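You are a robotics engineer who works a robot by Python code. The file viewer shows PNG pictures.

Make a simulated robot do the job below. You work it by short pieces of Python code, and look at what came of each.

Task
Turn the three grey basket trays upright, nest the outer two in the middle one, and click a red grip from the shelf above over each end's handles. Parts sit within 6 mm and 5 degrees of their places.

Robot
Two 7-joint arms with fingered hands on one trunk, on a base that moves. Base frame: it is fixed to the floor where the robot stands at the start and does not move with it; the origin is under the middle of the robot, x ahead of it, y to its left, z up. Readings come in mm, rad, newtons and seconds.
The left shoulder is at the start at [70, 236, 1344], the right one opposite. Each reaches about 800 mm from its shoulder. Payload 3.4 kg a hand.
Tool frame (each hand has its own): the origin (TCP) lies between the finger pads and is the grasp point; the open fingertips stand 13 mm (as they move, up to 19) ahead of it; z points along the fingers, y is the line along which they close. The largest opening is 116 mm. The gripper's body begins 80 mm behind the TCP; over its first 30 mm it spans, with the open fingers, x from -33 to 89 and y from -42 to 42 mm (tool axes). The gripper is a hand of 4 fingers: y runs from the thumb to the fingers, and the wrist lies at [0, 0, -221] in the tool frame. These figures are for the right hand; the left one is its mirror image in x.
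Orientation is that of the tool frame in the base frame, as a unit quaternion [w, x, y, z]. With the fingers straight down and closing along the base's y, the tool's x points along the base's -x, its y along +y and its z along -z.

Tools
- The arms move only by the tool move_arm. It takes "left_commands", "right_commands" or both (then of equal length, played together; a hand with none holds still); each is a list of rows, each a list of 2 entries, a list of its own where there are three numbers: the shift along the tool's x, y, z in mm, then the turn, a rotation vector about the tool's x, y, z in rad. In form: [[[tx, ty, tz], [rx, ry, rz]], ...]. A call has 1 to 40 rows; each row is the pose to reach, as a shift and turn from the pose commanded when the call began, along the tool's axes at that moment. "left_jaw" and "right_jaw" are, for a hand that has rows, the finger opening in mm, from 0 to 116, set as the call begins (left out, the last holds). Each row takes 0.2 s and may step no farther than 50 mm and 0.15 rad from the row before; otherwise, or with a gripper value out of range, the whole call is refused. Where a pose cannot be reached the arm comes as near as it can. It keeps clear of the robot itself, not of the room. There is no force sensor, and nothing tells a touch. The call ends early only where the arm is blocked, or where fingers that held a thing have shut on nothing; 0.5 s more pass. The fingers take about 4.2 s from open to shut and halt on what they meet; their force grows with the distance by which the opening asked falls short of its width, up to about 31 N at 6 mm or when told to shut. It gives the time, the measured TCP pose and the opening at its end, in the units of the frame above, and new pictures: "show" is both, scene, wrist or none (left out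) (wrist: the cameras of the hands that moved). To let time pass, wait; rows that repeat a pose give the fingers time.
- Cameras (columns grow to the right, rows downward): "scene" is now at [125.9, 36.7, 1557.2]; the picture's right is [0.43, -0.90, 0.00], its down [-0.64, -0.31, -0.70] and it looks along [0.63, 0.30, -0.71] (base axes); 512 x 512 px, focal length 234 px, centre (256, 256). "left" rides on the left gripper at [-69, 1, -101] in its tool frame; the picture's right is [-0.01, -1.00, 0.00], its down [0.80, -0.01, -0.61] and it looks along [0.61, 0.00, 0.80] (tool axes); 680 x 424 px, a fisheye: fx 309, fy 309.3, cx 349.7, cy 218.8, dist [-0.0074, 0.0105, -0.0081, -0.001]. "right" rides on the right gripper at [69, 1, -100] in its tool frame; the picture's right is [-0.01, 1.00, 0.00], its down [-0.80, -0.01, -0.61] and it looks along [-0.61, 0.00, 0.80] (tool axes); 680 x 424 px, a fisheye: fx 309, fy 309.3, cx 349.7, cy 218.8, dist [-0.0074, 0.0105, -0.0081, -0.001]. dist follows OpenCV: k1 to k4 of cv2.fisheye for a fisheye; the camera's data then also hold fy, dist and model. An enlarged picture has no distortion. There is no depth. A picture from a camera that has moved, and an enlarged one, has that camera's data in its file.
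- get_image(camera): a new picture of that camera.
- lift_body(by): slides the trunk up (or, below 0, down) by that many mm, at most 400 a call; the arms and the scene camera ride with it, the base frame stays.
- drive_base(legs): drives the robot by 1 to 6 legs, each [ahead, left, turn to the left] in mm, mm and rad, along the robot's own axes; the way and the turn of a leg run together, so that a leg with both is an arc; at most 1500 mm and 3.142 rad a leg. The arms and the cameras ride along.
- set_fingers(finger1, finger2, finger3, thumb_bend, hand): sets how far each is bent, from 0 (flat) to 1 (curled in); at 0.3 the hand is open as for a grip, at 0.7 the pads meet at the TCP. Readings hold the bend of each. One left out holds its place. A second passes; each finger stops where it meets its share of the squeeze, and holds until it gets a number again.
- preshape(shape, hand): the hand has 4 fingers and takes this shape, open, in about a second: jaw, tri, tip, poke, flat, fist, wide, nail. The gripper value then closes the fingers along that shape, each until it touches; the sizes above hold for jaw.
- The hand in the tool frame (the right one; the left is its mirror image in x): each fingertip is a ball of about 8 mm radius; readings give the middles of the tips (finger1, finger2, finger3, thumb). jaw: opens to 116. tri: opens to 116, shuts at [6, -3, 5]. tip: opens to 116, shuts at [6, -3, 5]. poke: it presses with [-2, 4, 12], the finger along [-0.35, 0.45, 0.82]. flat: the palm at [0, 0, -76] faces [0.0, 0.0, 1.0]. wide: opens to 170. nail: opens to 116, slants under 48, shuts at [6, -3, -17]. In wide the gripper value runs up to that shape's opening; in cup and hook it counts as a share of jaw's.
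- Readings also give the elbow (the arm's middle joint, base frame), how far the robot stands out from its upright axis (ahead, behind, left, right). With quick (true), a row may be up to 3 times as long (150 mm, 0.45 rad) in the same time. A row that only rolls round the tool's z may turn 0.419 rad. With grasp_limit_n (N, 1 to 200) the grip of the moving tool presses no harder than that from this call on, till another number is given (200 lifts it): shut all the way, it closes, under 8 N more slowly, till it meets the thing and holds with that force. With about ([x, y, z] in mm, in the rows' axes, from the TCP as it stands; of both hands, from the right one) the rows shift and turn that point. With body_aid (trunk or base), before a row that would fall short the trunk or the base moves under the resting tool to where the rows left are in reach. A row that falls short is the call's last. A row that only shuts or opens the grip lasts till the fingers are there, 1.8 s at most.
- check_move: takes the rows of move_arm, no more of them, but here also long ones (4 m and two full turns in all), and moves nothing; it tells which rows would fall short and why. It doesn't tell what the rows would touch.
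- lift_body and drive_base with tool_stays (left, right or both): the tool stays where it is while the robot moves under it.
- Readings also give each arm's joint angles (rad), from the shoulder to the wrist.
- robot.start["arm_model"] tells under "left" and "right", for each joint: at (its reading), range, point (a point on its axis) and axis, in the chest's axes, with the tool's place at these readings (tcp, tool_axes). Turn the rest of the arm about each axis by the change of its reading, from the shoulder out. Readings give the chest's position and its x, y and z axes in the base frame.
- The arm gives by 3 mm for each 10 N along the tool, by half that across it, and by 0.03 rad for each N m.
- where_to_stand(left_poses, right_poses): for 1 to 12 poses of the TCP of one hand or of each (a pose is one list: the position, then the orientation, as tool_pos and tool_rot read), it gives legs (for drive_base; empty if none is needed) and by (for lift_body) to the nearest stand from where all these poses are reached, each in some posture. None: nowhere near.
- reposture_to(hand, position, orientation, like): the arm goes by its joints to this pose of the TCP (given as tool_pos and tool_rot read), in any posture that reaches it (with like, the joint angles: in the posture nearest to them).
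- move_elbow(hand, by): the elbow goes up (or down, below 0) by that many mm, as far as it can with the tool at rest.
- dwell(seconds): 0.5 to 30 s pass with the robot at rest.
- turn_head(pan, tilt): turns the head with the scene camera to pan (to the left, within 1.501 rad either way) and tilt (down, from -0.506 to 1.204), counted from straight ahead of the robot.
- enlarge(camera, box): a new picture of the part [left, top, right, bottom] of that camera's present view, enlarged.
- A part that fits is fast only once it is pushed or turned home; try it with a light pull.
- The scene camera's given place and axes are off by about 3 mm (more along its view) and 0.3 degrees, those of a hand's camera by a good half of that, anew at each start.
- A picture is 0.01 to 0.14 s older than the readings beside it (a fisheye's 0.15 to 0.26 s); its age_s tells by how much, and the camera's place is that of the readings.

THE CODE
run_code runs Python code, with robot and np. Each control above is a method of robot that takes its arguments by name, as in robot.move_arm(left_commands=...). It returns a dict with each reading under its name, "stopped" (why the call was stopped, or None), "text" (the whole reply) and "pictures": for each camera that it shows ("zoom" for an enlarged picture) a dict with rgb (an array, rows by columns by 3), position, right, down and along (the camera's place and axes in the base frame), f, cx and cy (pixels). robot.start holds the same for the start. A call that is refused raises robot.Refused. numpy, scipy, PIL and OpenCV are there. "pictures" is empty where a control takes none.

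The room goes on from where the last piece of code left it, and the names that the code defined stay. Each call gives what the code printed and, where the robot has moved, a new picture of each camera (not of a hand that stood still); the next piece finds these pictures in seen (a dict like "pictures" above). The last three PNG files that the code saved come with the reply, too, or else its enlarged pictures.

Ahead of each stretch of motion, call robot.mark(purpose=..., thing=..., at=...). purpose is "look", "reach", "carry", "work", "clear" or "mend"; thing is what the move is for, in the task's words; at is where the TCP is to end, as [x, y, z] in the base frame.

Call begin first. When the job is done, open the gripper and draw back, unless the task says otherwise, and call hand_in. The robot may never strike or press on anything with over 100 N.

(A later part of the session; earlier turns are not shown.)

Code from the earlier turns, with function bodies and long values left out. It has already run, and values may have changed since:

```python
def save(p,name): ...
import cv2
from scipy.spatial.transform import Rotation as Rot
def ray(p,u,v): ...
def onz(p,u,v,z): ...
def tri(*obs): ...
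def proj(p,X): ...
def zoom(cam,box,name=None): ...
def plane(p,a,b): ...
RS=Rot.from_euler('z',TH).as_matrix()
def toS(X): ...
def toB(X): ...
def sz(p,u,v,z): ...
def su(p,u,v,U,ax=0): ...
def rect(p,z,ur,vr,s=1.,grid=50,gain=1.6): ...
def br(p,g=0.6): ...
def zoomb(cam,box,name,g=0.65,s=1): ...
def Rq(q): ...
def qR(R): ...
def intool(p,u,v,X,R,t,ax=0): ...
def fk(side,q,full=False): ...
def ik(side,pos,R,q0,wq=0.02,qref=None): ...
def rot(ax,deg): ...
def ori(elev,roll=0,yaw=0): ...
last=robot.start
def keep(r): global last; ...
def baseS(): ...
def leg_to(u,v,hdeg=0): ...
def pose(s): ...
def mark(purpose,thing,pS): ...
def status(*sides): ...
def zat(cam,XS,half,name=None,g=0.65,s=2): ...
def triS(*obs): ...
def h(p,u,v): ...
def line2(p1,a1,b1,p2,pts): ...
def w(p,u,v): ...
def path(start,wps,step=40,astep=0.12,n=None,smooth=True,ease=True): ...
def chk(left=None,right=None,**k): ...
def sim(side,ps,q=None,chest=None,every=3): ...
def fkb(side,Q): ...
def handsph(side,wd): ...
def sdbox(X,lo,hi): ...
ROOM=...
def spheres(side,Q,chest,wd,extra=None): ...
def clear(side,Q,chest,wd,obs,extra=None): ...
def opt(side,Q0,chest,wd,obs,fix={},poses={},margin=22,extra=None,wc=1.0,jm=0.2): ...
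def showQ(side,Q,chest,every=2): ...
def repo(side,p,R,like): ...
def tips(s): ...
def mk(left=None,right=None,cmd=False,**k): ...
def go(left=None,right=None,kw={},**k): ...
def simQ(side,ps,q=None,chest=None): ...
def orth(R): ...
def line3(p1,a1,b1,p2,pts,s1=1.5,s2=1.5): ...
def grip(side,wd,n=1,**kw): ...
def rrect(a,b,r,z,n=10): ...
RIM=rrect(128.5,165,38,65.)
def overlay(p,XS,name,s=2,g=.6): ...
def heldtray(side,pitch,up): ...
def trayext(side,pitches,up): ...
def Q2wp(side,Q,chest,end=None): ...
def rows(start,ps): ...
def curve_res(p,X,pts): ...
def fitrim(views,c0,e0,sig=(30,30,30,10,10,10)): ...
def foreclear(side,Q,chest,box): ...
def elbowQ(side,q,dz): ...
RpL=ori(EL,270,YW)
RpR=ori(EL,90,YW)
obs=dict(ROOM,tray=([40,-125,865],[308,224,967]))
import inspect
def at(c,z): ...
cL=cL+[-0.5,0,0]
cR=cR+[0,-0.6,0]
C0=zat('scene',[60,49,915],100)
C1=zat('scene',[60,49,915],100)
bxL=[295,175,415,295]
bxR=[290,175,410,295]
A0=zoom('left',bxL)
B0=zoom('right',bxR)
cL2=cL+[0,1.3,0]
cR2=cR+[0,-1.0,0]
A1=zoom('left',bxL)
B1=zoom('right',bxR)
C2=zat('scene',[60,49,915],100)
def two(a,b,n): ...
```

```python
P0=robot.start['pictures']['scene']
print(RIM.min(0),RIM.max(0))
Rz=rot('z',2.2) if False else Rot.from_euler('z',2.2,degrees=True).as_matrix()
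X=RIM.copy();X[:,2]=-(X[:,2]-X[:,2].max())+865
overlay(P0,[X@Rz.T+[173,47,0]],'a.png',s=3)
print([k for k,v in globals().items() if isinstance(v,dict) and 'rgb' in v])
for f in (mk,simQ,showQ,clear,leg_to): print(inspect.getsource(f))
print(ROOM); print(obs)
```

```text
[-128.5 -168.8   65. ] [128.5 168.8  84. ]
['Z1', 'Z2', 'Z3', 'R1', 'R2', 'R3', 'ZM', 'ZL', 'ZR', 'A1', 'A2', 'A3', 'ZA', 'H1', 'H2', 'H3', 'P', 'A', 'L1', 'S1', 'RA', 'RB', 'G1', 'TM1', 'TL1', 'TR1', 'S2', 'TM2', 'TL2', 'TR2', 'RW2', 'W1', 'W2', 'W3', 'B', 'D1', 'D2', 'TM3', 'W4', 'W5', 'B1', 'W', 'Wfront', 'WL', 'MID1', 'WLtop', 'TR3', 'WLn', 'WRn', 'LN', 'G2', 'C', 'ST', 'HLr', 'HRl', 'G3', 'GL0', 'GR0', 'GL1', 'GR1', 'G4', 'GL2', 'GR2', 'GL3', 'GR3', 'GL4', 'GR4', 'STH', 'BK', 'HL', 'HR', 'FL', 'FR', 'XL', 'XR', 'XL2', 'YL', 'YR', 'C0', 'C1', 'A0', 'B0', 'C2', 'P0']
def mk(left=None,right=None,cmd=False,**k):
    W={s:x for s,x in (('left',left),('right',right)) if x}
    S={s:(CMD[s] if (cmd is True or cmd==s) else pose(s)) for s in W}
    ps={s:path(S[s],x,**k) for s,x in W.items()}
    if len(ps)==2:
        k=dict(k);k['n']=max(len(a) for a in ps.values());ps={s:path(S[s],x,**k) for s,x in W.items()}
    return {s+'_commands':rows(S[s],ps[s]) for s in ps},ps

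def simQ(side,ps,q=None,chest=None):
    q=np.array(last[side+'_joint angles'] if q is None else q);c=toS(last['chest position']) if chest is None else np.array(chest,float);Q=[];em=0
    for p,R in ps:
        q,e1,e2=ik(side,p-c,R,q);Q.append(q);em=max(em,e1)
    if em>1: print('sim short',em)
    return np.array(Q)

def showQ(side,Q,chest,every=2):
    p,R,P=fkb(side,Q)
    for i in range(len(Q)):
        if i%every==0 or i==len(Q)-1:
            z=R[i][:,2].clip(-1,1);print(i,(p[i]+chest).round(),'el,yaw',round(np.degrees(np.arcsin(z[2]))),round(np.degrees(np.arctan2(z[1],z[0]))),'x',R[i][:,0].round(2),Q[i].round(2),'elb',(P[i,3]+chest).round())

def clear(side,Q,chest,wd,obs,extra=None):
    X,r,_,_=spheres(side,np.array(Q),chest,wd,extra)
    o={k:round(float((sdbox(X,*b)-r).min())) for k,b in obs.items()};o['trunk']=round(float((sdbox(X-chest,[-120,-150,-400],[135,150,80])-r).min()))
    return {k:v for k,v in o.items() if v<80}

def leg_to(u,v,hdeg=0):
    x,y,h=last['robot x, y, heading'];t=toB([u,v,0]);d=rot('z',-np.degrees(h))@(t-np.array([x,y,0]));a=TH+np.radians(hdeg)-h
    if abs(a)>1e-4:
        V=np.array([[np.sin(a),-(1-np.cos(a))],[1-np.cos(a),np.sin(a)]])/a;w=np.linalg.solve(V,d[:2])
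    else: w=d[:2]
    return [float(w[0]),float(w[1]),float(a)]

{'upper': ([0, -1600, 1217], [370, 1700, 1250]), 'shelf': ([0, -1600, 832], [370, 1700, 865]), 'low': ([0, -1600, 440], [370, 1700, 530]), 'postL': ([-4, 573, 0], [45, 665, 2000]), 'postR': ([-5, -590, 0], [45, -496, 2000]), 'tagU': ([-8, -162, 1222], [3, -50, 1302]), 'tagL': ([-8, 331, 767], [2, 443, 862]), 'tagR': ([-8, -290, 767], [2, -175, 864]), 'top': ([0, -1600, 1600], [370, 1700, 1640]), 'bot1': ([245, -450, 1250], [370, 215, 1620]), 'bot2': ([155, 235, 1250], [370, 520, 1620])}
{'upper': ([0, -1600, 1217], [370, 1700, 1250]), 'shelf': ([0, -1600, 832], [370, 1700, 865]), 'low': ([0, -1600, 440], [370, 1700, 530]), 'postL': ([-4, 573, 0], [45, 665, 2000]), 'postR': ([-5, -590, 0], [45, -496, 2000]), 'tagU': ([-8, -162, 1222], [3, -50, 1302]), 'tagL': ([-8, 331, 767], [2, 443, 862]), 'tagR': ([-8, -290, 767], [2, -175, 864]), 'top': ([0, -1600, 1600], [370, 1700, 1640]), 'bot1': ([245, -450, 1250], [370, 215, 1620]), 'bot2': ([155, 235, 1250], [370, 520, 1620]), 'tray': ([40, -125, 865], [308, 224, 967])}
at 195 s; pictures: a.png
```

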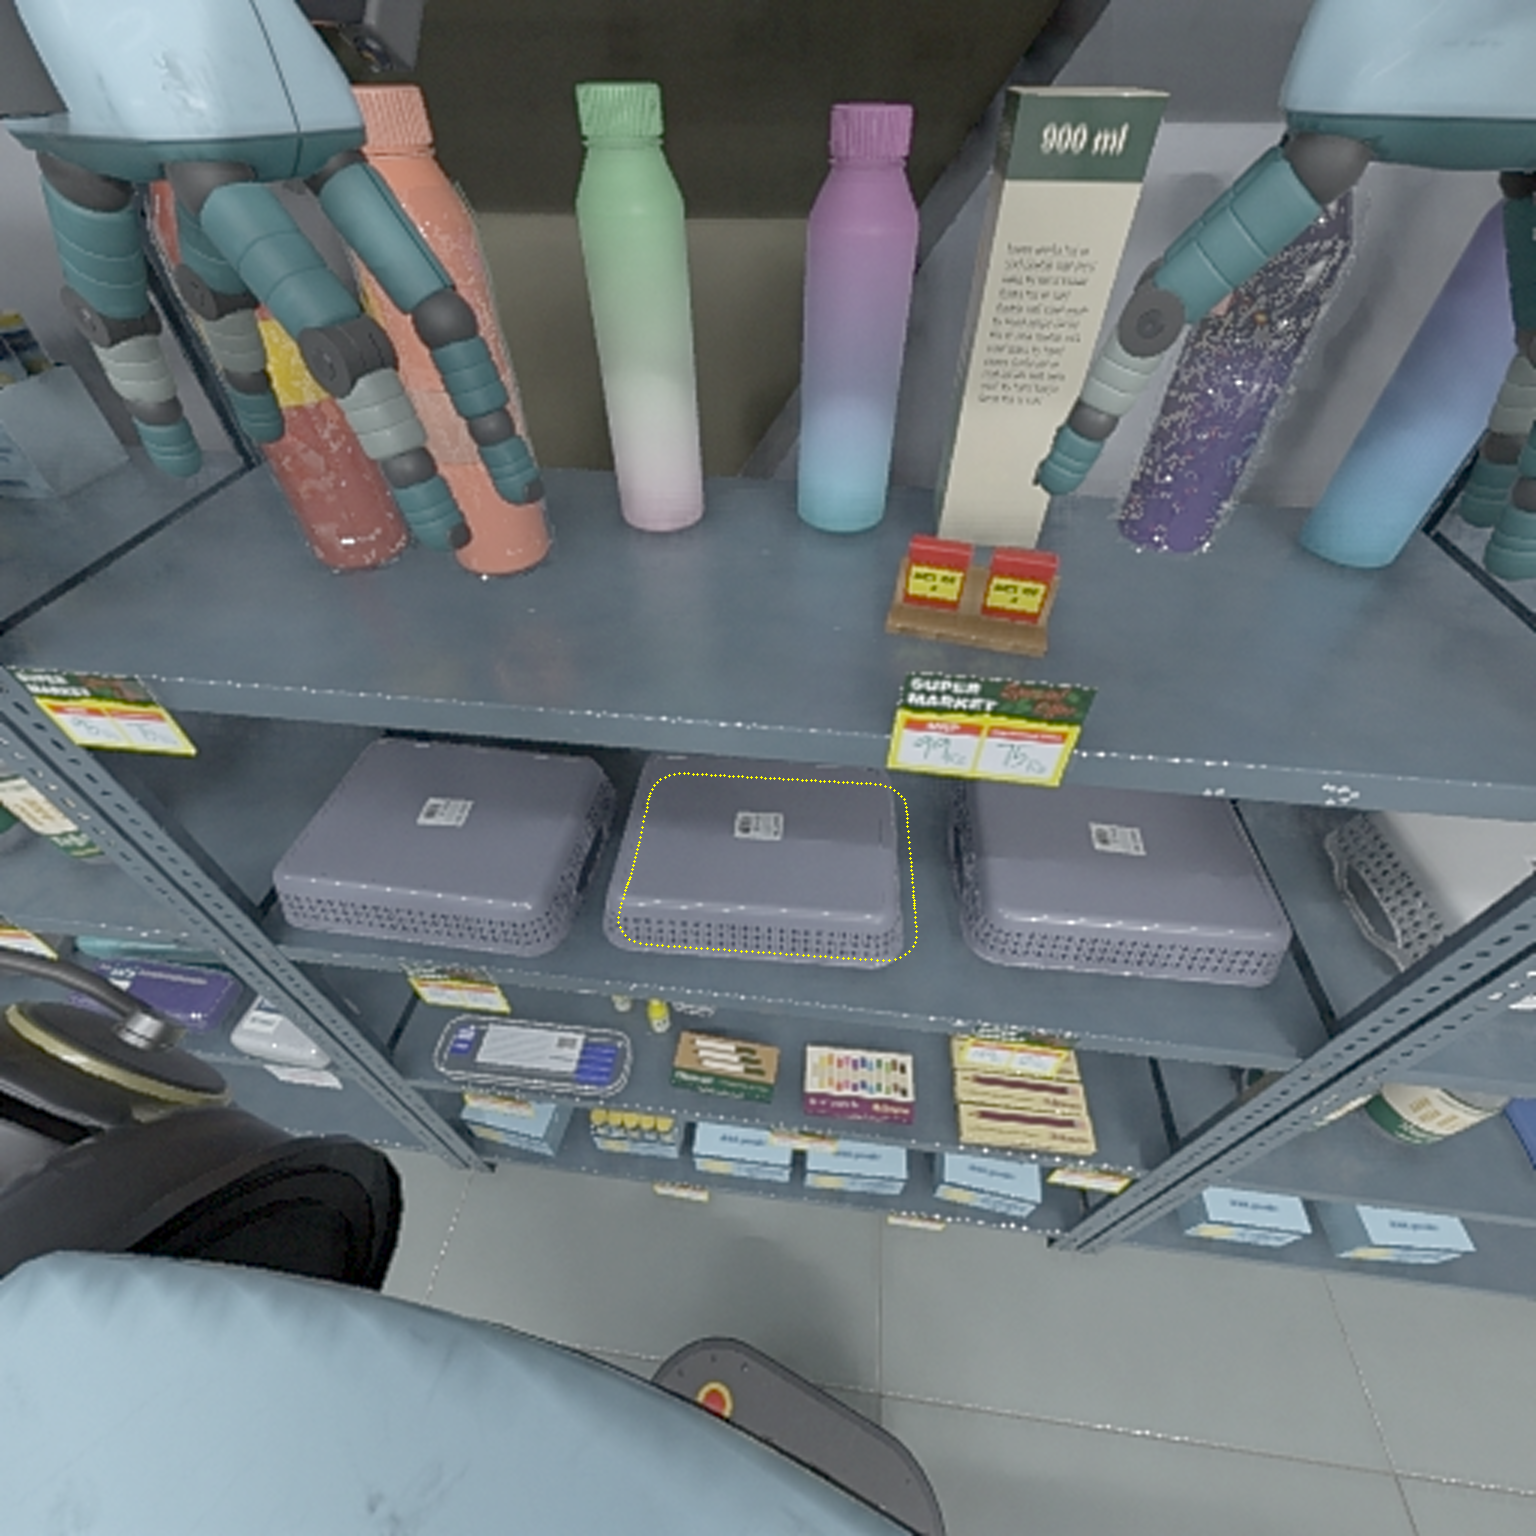

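```python
mark('carry','tray stack back onto the shelf',at(cL,976.5))
r=go(left=[(at(cL+[0,-0.5,0],976.5),RpL)],right=[(at(cR,978.5),RpR)],cmd=True,n=3)
chest=toS(last['chest position'])
eL=np.array([np.cos(np.radians(2.2)),np.sin(np.radians(2.2)),0])
WL_=[(at(cL-25*eL,1005),RpL),(at(cL-70*eL,1018),RpL),(at(cL-130*eL,1022),RpL)]
WR_=[(at(cR-25*eL,1006),RpR),(at(cR-70*eL,1018),RpR),(at(cR-130*eL,1022),RpR)]
a,ps=mk(WL_,WR_,cmd=True,step=20)
for s in ps:
    Q=simQ(s,ps[s]);showQ(s,Q,chest);print(clear(s,Q,chest,50,obs), clear(s,Q[2:],chest,50,obs))
r=chk(left=WL_,right=WR_,cmd=True,step=20)
```

```text
t 195.6 base [-419.642   12.664    0.044] chest [-416.936   14.053 1013.6  ]
left [162.811 211.18  976.1  ] z [ 0.79   0.026 -0.612] y [-0.037  0.999 -0.005] w 12.3 q [1.517, 0.93, -1.182, 2.044, -2.258, 1.468, -0.497] elb [-161.876  450.113 1014.3  ]
right [ 176.673 -117.453  977.9  ] z [ 0.789  0.027 -0.614] y [ 0.036 -0.999  0.002] w 12.3 q [1.47, 0.696, -1.131, 1.93, 0.806, -1.524, 2.611] elb [-121.807 -381.024 1003.3  ]
  rows 3 err left [ 2.311 -0.92  -0.4  ] [-0.293 -0.25  -0.054]
  rows 3 err right [ 1.373  0.647 -0.6  ] [-0.118 -0.121 -0.116]
0 [155. 212. 986.] el,yaw -38 2 x [-0.62 -0.02 -0.79] [ 1.53  0.93 -1.17  2.05 -2.24  1.49 -0.51] elb [-165.  452. 1018.]
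2 [ 128.  211. 1009.] el,yaw -38 2 x [-0.62 -0.02 -0.79] [ 1.58  0.96 -1.13  2.12 -2.17  1.56 -0.49] elb [-171.  457. 1028.]
4 [  93.  210. 1018.] el,yaw -38 2 x [-0.62 -0.02 -0.79] [ 1.6   1.   -1.09  2.23 -2.11  1.63 -0.44] elb [-180.  465. 1033.]
6 [  58.  209. 1021.] el,yaw -38 2 x [-0.62 -0.02 -0.79] [ 1.62  1.04 -1.05  2.35 -2.04  1.69 -0.37] elb [-191.  472. 1037.]
8 [  31.  208. 1022.] el,yaw -38 2 x [-0.62 -0.02 -0.79] [ 1.64  1.07 -1.02  2.43 -1.98  1.74 -0.32] elb [-198.  477. 1040.]
{'upper': 40, 'tray': -10} {'upper': 40, 'tray': 13}
0 [ 170. -118.  988.] el,yaw -38 2 x [0.62 0.02 0.79] [ 1.48  0.7  -1.12  1.94  0.83 -1.54  2.61] elb [-123. -380. 1006.]
2 [ 142. -119. 1009.] el,yaw -38 2 x [0.62 0.02 0.79] [ 1.52  0.72 -1.08  2.02  0.88 -1.62  2.63] elb [-127. -385. 1016.]
4 [ 108. -121. 1018.] el,yaw -38 2 x [0.62 0.02 0.79] [ 1.53  0.76 -1.05  2.13  0.93 -1.7   2.69] elb [-133. -393. 1020.]
6 [  72. -122. 1021.] el,yaw -38 2 x [0.62 0.02 0.79] [ 1.54  0.79 -1.01  2.25  0.99 -1.77  2.76] elb [-139. -400. 1023.]
8 [  45. -123. 1022.] el,yaw -38 2 x [0.62 0.02 0.79] [ 1.55  0.8  -0.98  2.34  1.03 -1.83  2.81] elb [-142. -404. 1026.]
{'upper': 32, 'tagU': 34, 'tray': -8} {'upper': 32, 'tagU': 34, 'tray': 14}
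[9, 9] every row is in reach
left fingertips at the last pose, as now bent (base frame): [[412.0, 375.0, 1035.0], [392.0, 365.0, 1004.0], [399.0, 346.0, 1004.0], [422.0, 352.0, 1034.0]]
right fingertips at the last pose, as now bent (base frame): [[542.0, 47.0, 1035.0], [521.0, 40.0, 1004.0], [513.0, 60.0, 1004.0], [534.0, 70.0, 1033.0]]
at 196 s; pictures: scene, right, left
```

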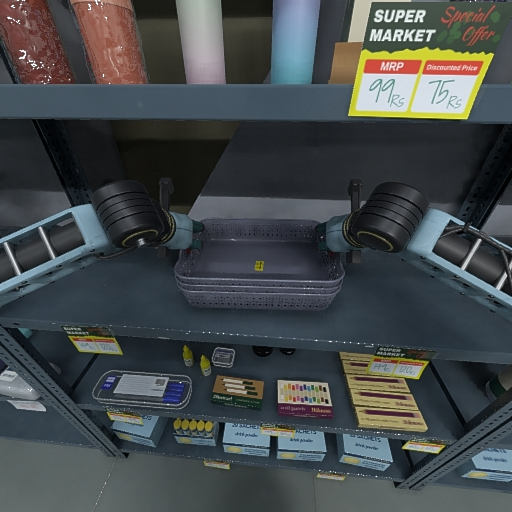

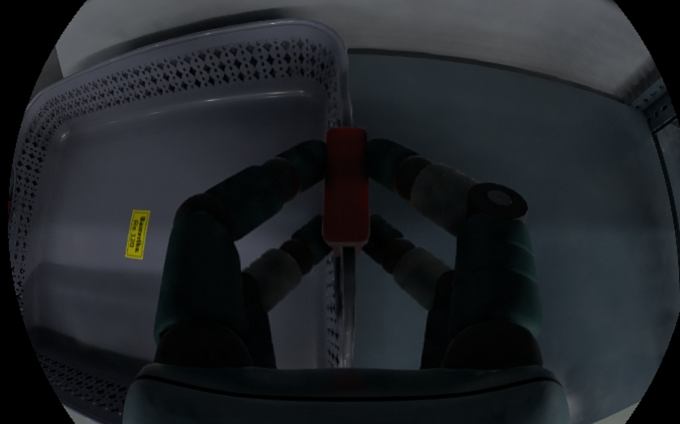

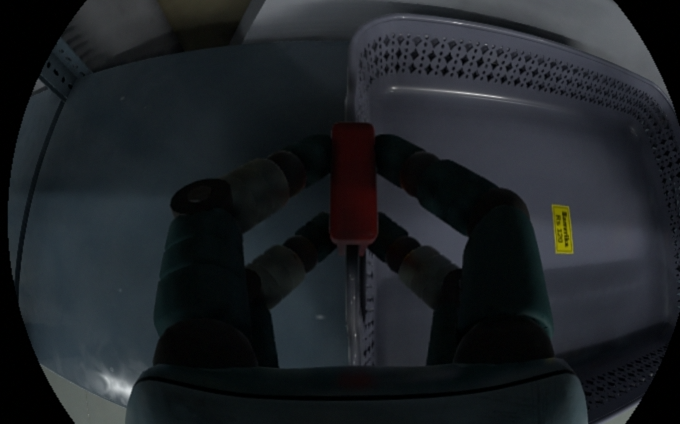

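```python
mark('clear','red grips',WL_[-1][0])
Z=[[[0,0,0],[0,0,0]]]
r=keep(robot.move_arm(left_commands=Z,right_commands=Z,left_jaw=40,right_jaw=40));status()
assert r['stopped'] is None
ok=[v for k,v in last.items() if 'opening' in k or 'width' in k];print(ok)
r=go(left=WL_,right=WR_,cmd=True,step=20,kw=dict(left_jaw=60,right_jaw=60))
print(r['stopped'])
A=zat('left',[166,210,975],70,'a.png')
B=zat('right',[180,-117,975],70,'b.png')
C=zat('scene',[173,49,950],100,'c.png')
```

```text
t 196.8 base [-419.675   12.569    0.044] chest [-416.003   12.776 1012.8  ]
left [162.252 212.009 974.5  ] z [ 0.789  0.029 -0.614] y [-0.04   0.999 -0.004] w 41.2 q [1.515, 0.932, -1.182, 2.044, -2.257, 1.466, -0.497] elb [-164.232  448.814 1015.7  ]
right [ 175.963 -118.583  977.6  ] z [ 0.789  0.028 -0.614] y [ 0.039 -0.999  0.006] w 41.6 q [1.468, 0.698, -1.133, 1.93, 0.801, -1.522, 2.611] elb [-123.196 -378.319 1001.4  ]
[41.2, 41.6]
t 199.2 base [-419.642   12.664    0.044] chest [-416.873   11.491 1014.8  ]
left [  31.36   207.286 1021.7  ] z [ 0.787  0.029 -0.616] y [-0.04   0.999 -0.004] w 59.3 q [1.627, 1.065, -1.004, 2.435, -1.99, 1.744, -0.319] elb [-198.048  478.552 1035.5  ]
right [  45.9   -122.747 1020.9  ] z [ 0.789  0.028 -0.614] y [ 0.039 -0.999  0.006] w 59.5 q [1.56, 0.805, -0.99, 2.344, 1.031, -1.827, 2.819] elb [-140.307 -403.817 1025.1  ]
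  rows 9 err left [ 0.764 -0.324 -0.3  ] [-0.203 -0.004  0.096]
  rows 9 err right [ 0.504  0.344 -1.1  ] [-0.327 -0.141  0.056]
None
at 199 s; pictures: scene, right, left, a.png, b.png, c.png
```

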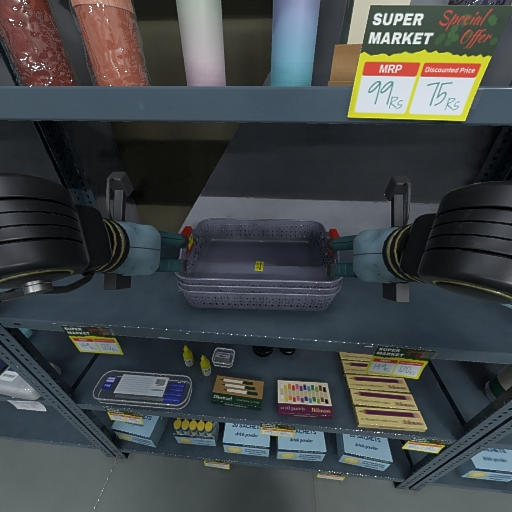

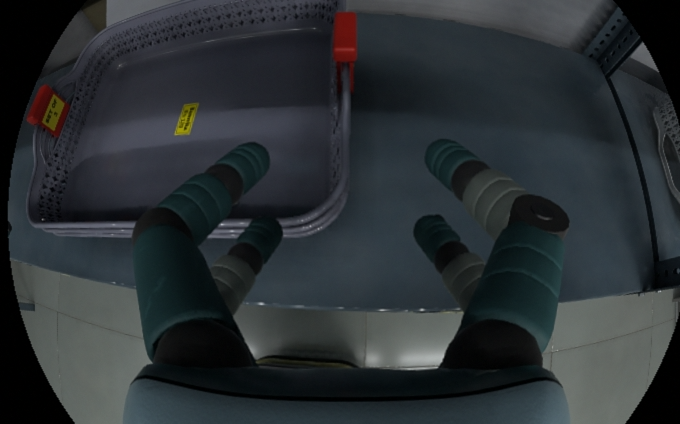

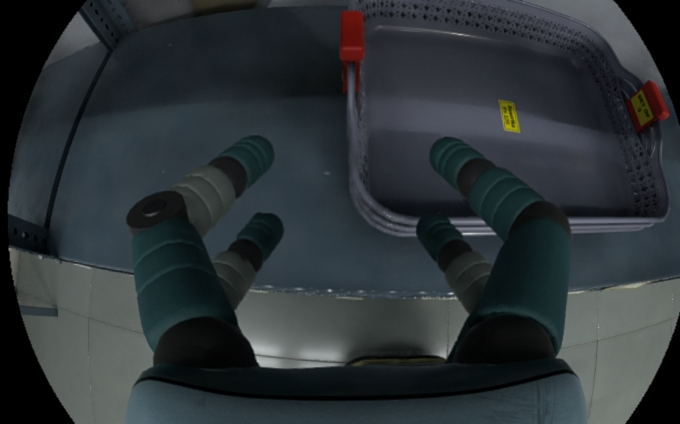

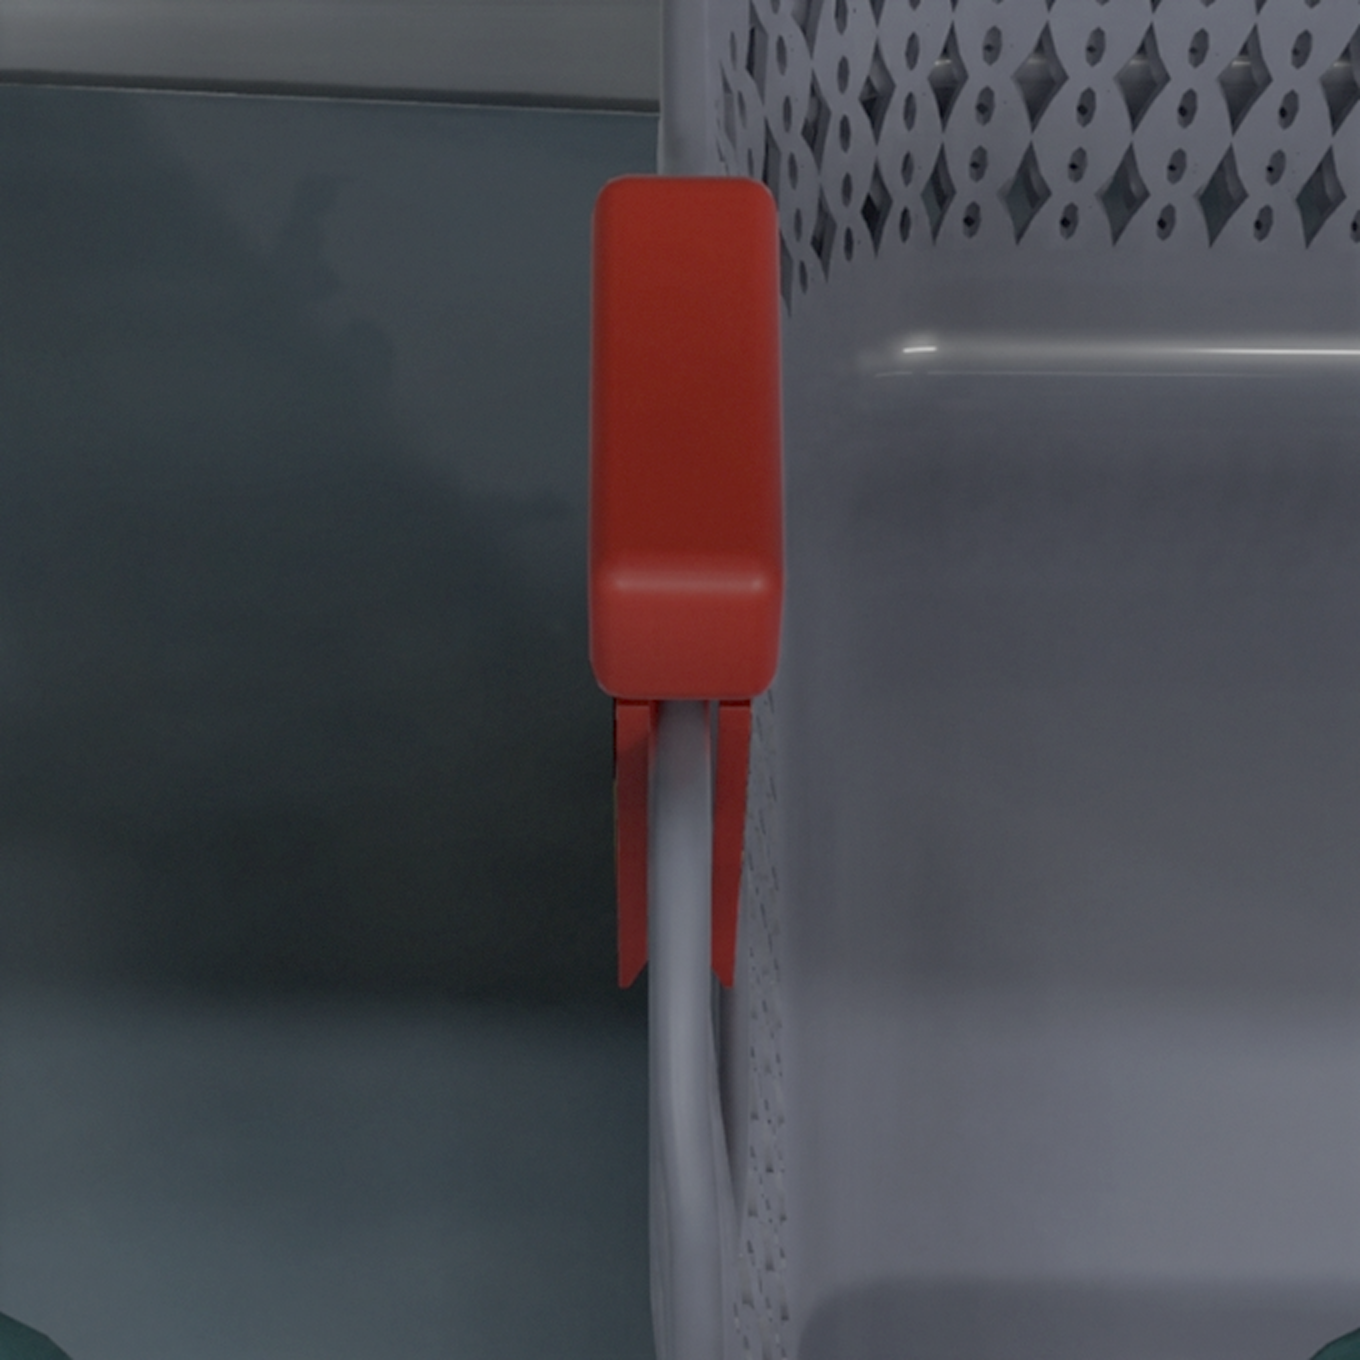

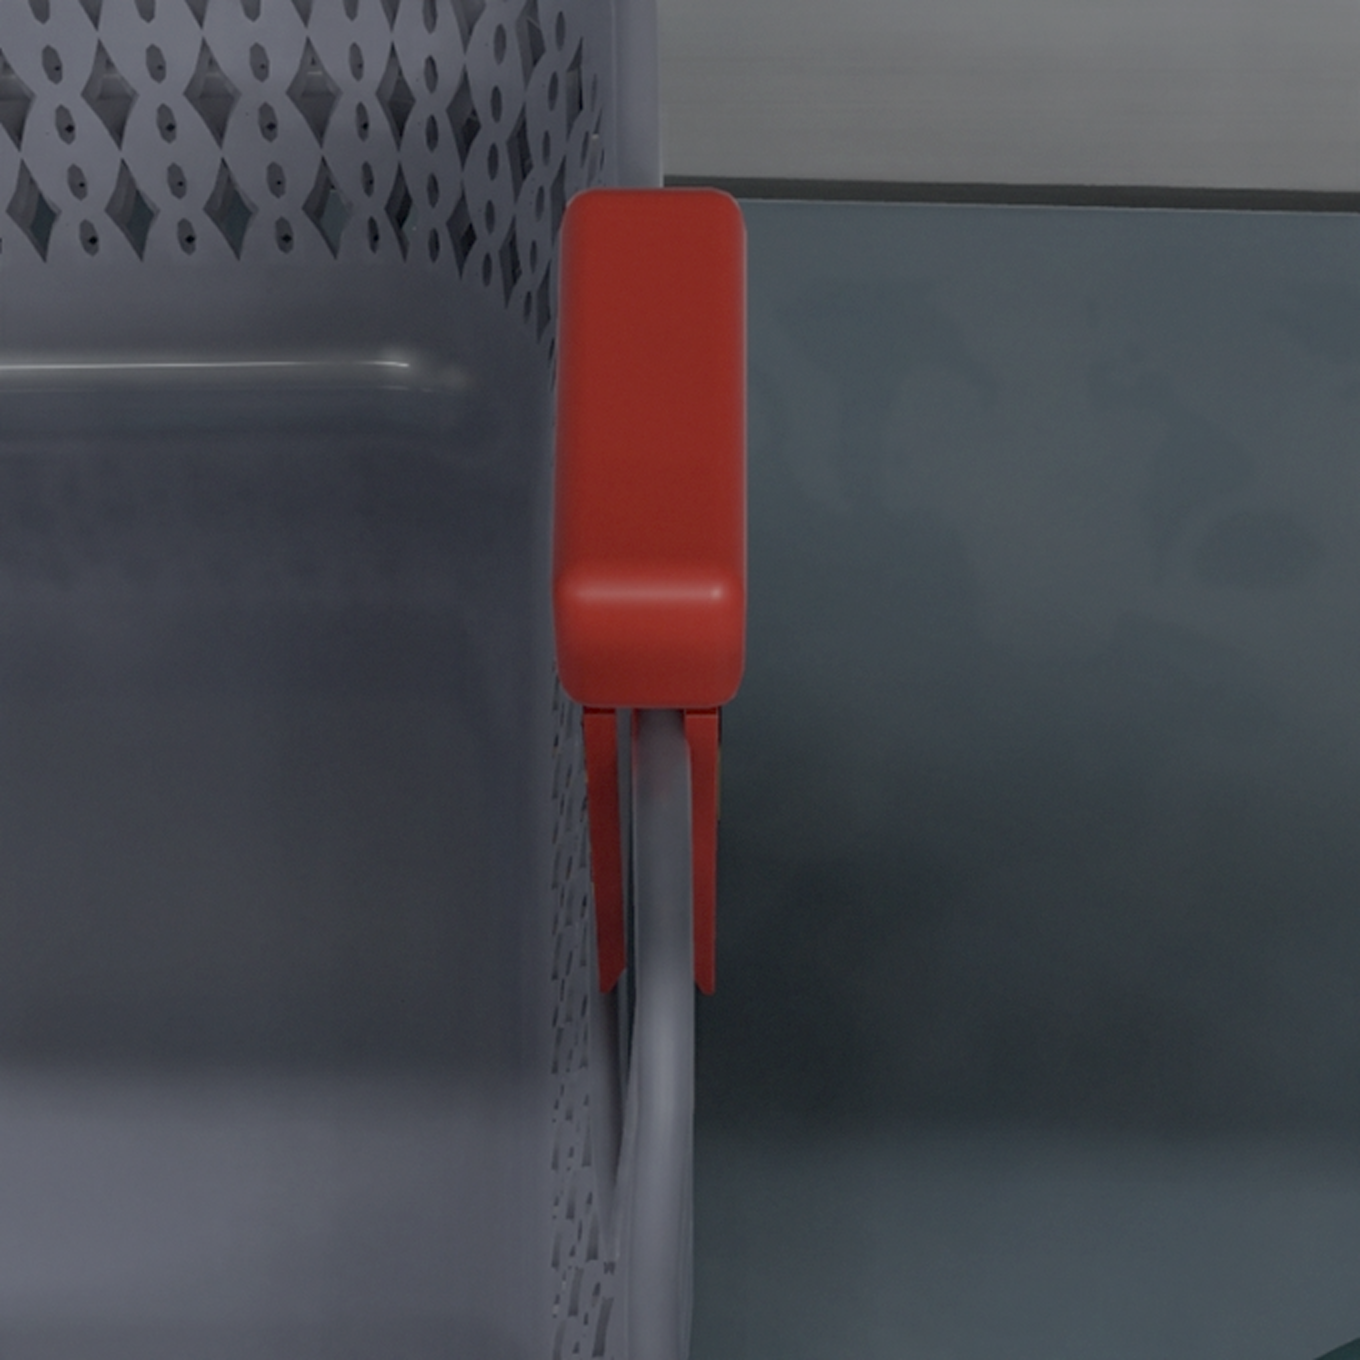

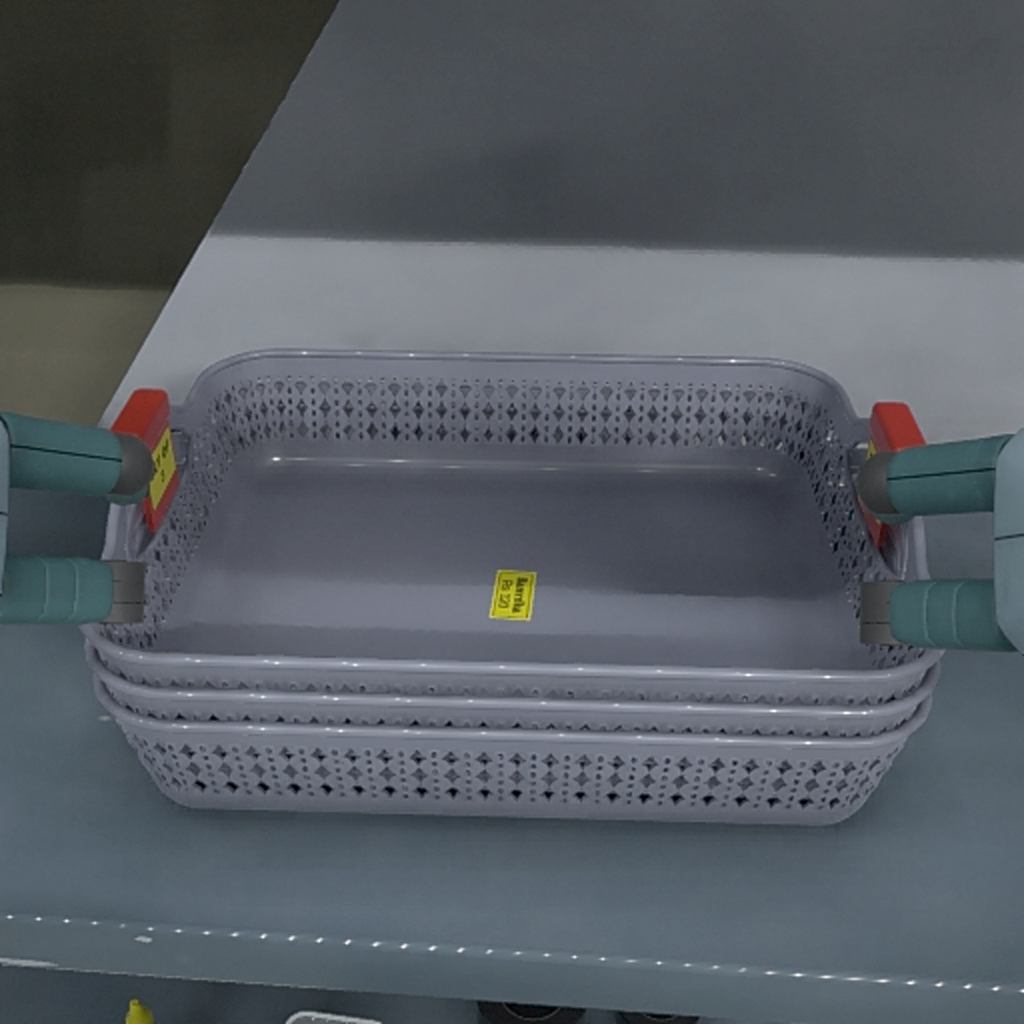

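```python
EL=zoomb('left',[612,68,664,150],'a.png',0.6,2)
ER=zoomb('right',[24,75,80,160],'b.png',0.6,2)
```

```text
at 199 s; pictures: a.png, b.png
```

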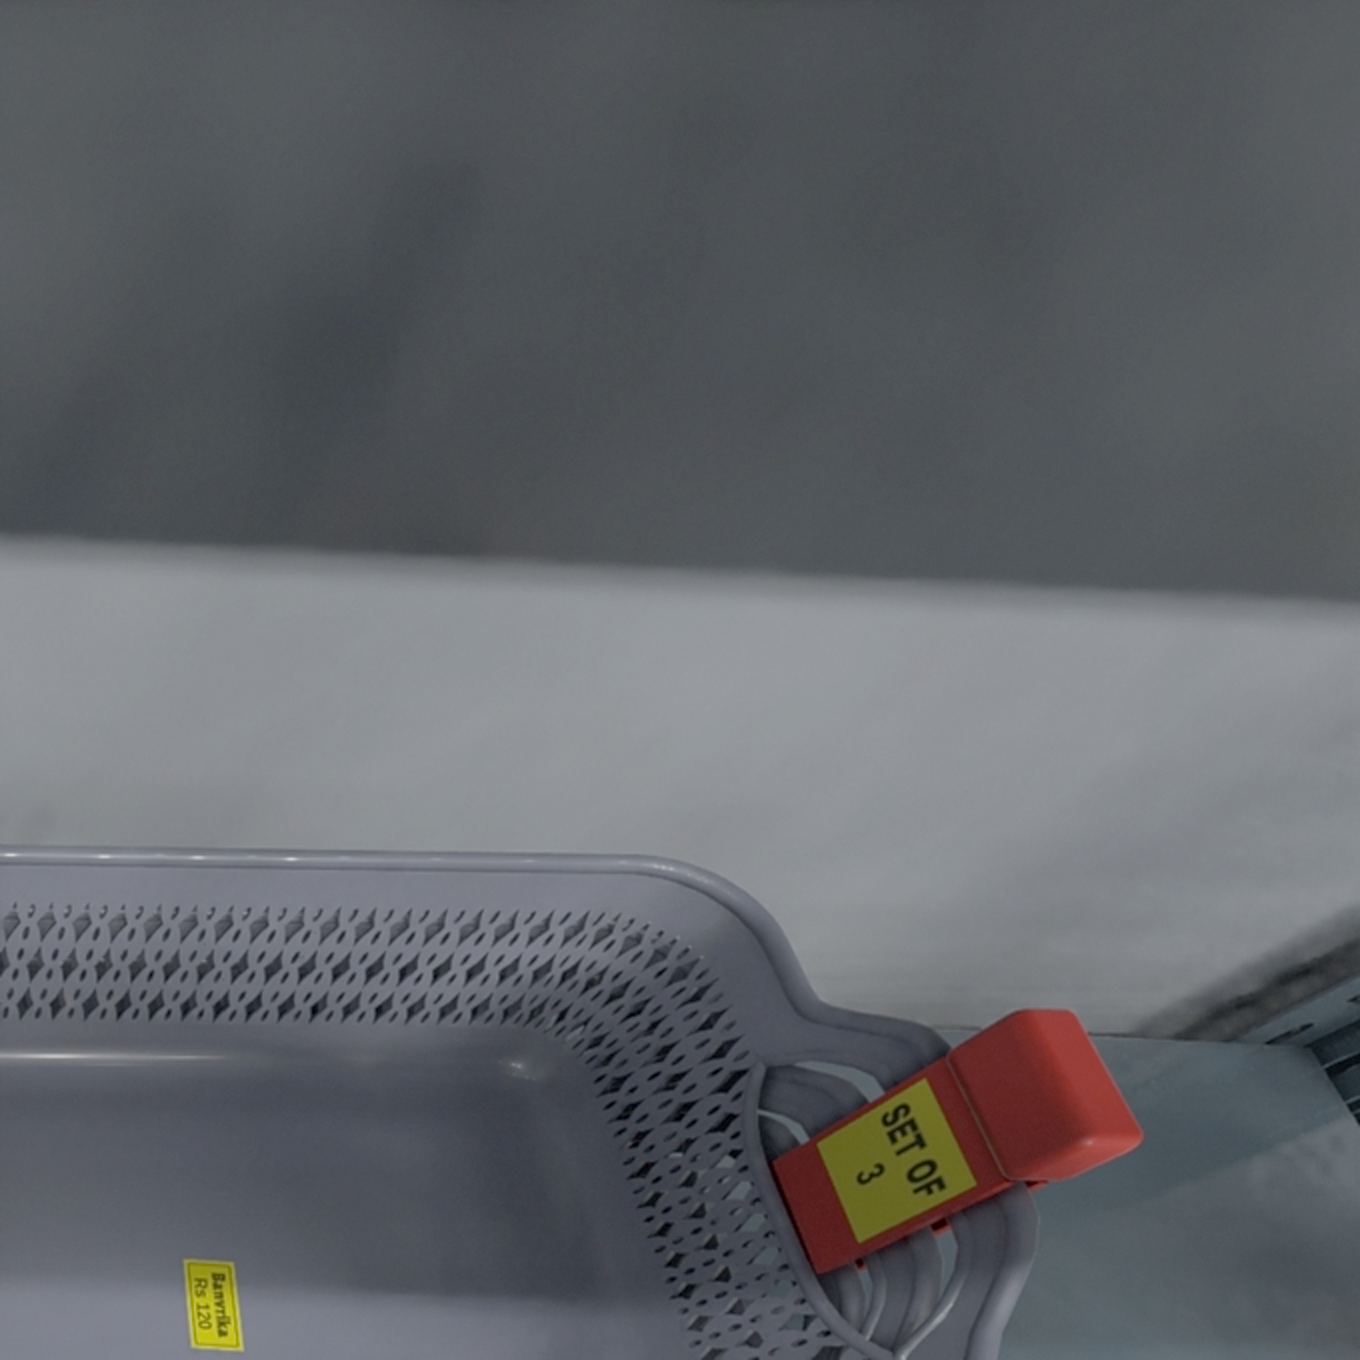

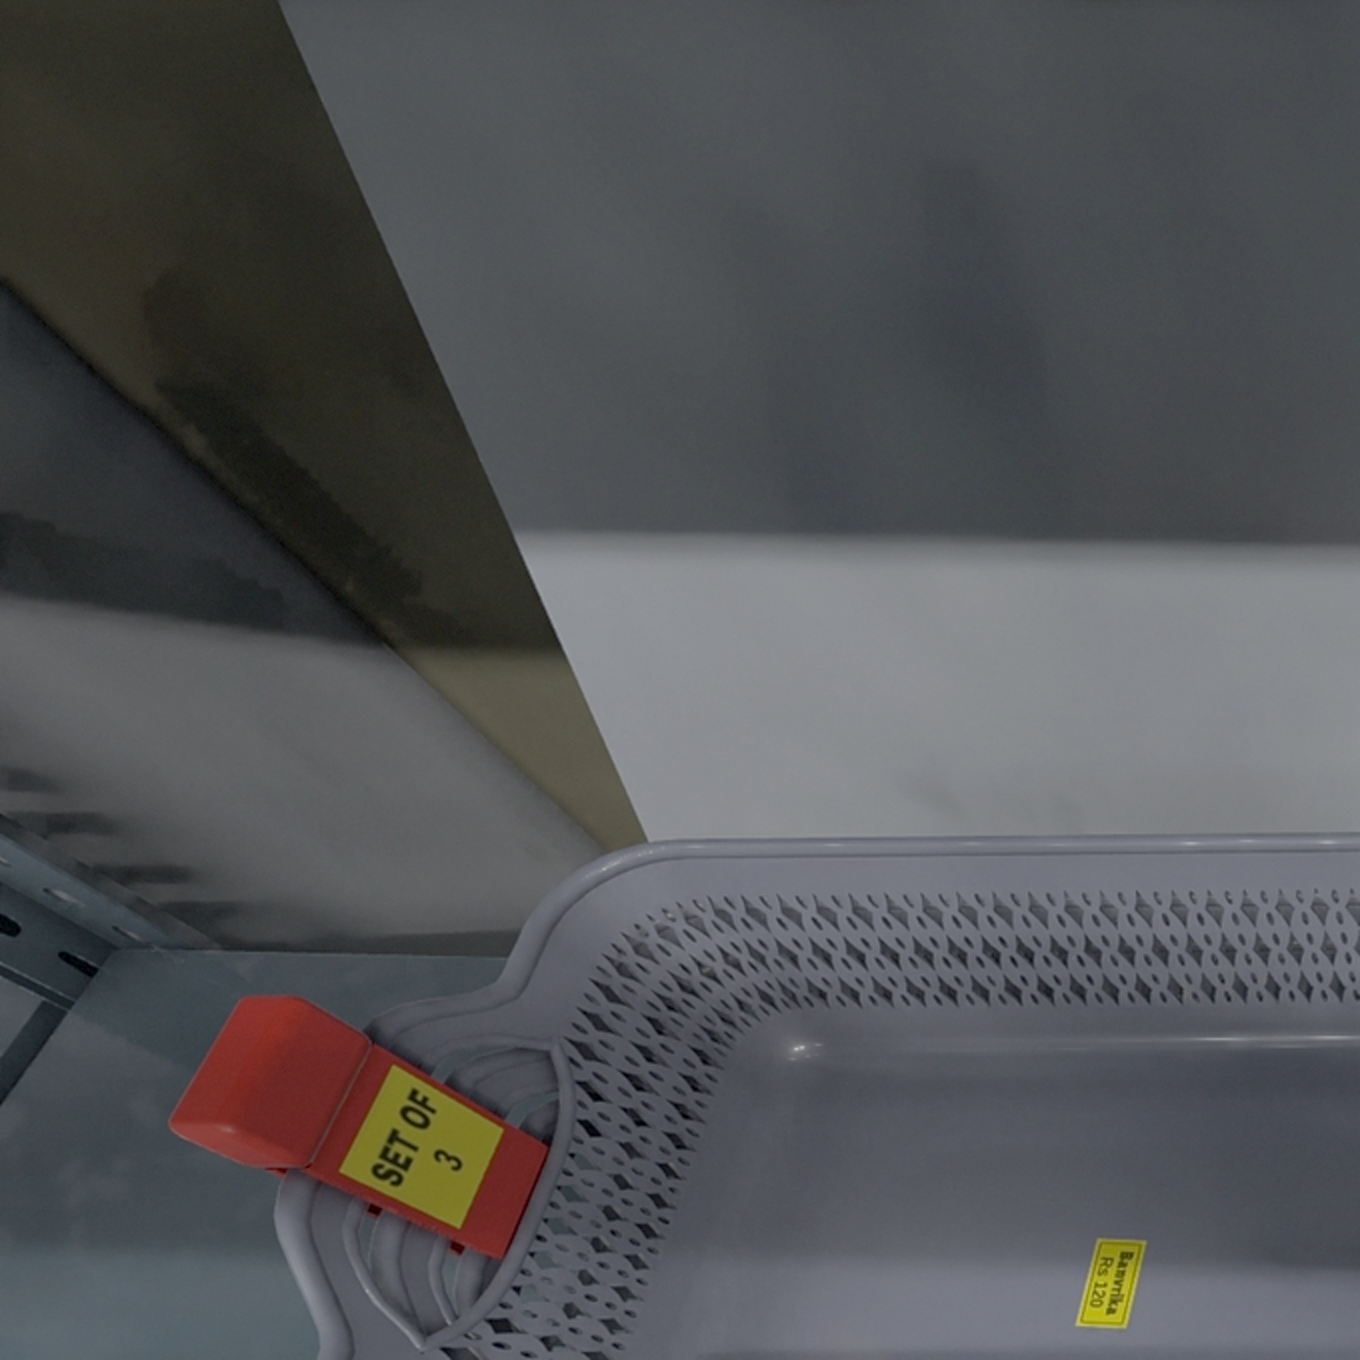

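```python
ya=np.radians(2.4);ea=np.array([np.cos(ya),np.sin(ya),0]);nv=np.array([-np.sin(ya),np.cos(ya),0])
def onpl(P,x,y,c):
    o,d=ray(P,x/2,y/2);o=toS(o);d=d@RS;X=o+d*((np.array(c)-o)@nv)/(d@nv);return np.array([X@ea,X[2]])
for nm,P,ch,cg,tp,bot,top in (('right',EL,[180,-112.5,0],[180,-111.3,0],[(766,1068),(896,1351)],[(772,1162),(817,1273)],[(945,1058),(1009,1179)]),
                              ('left',ER,[166,206,0],[166,204.7,0],[(551,1050),(426,1337)],[(548,1147),(502,1258)],[(373,1045),(309,1167)])):
    t=[onpl(P,*p,ch) for p in tp];b=[onpl(P,*p,cg) for p in bot];u=[onpl(P,*p,cg) for p in top]
    print(nm,'hole',t,'bot',b,'top',u)
    print('  offset',(np.mean(b+u,0)-np.mean(t,0)).round(1),'tilt',np.degrees(np.arctan2((b[0]-b[1])[1],(b[0]-b[1])[0])).round(1),np.degrees(np.arctan2((u[0]-u[1])[1],(u[0]-u[1])[0])).round(1))
```

```text
right hole [array([228.766, 951.731]), array([123.98 , 953.141])] bot [array([197.219, 945.944]), array([155.783, 945.739])] top [array([196.641, 981.864]), array([156.144, 982.162])]
  offset [ 0.1 11.5] tilt 0.3 -0.4
left hole [array([224.763, 953.875]), array([120.426, 953.928])] bot [array([192.888, 947.403]), array([151.628, 947.337])] top [array([192.405, 982.911]), array([152.1  , 983.057])]
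  offset [-0.3 11.3] tilt 0.1 -0.2
at 199 s; pictures: none, as the robot has not moved
```

```python
mark('clear','tray stack',pose('left')[0]-[200,0,0])
r=keep(robot.drive_base(legs=[[-200,0,0]]));print(r['stopped']);status()
C=zat('scene',[173,49,940],75,'c.png')
```

```text
None
t 201.2 base [-615.288   11.69     0.101] chest [-618.496   13.121 1014.7  ]
left [-169.461  207.262 1022.   ] z [ 0.788  0.03  -0.614] y [-0.042  0.999 -0.005] w 59.3 q [1.627, 1.065, -1.004, 2.436, -1.988, 1.745, -0.318] elb [-397.082  477.273 1039.5  ]
right [-154.256 -122.684 1021.   ] z [ 0.789  0.028 -0.614] y [ 0.039 -0.999  0.006] w 59.5 q [1.56, 0.806, -0.988, 2.346, 1.033, -1.829, 2.82] elb [-340.544 -405.207 1027.8  ]
at 201 s; pictures: scene, right, left, c.png
```

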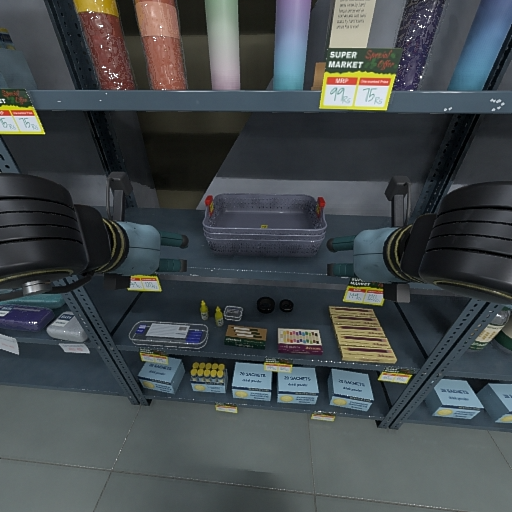

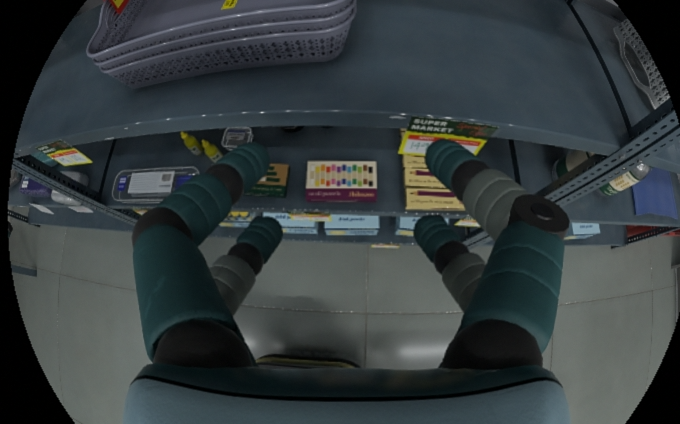

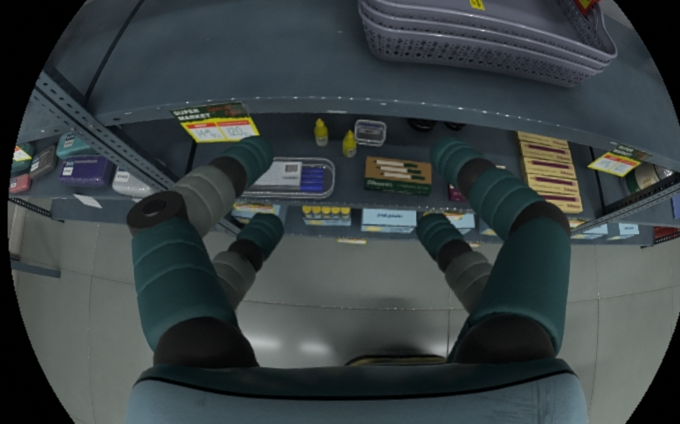

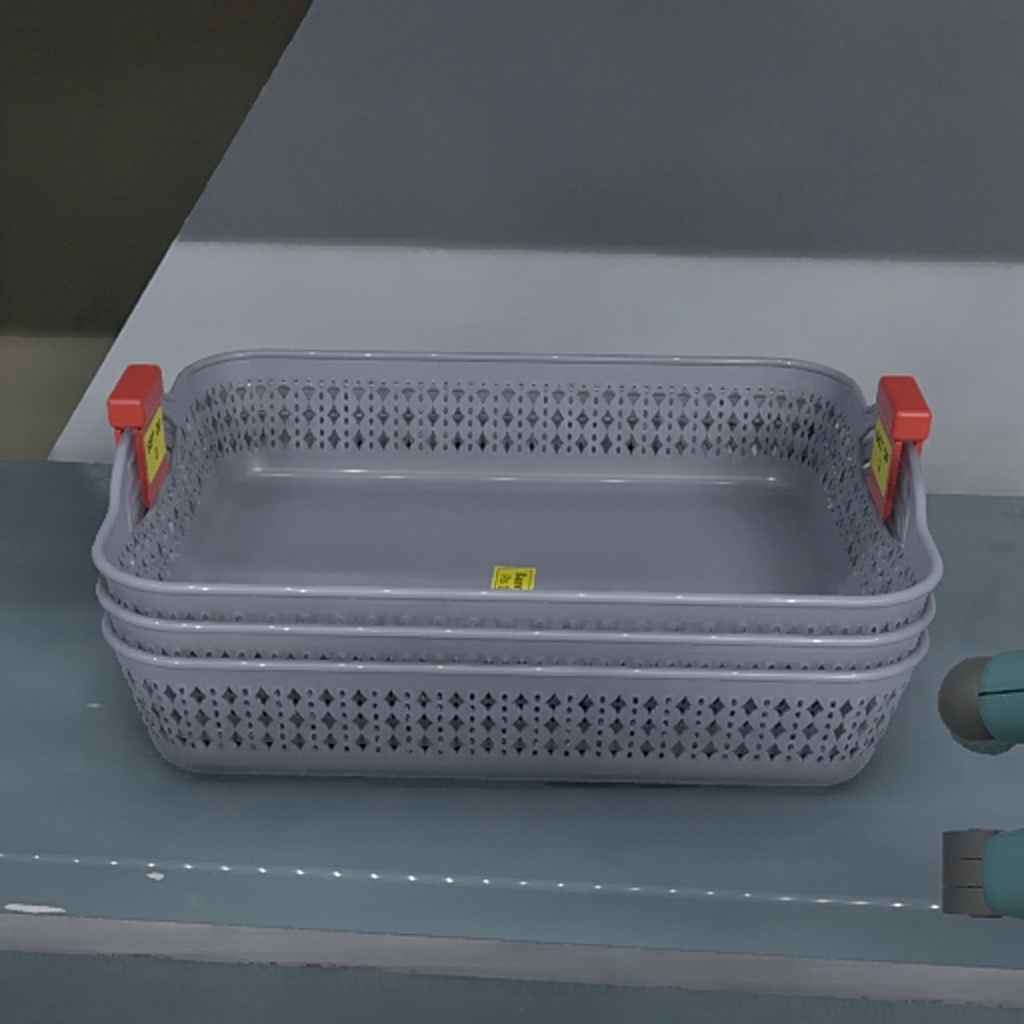

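Request:
hand_in()

```text
Handed in.
```

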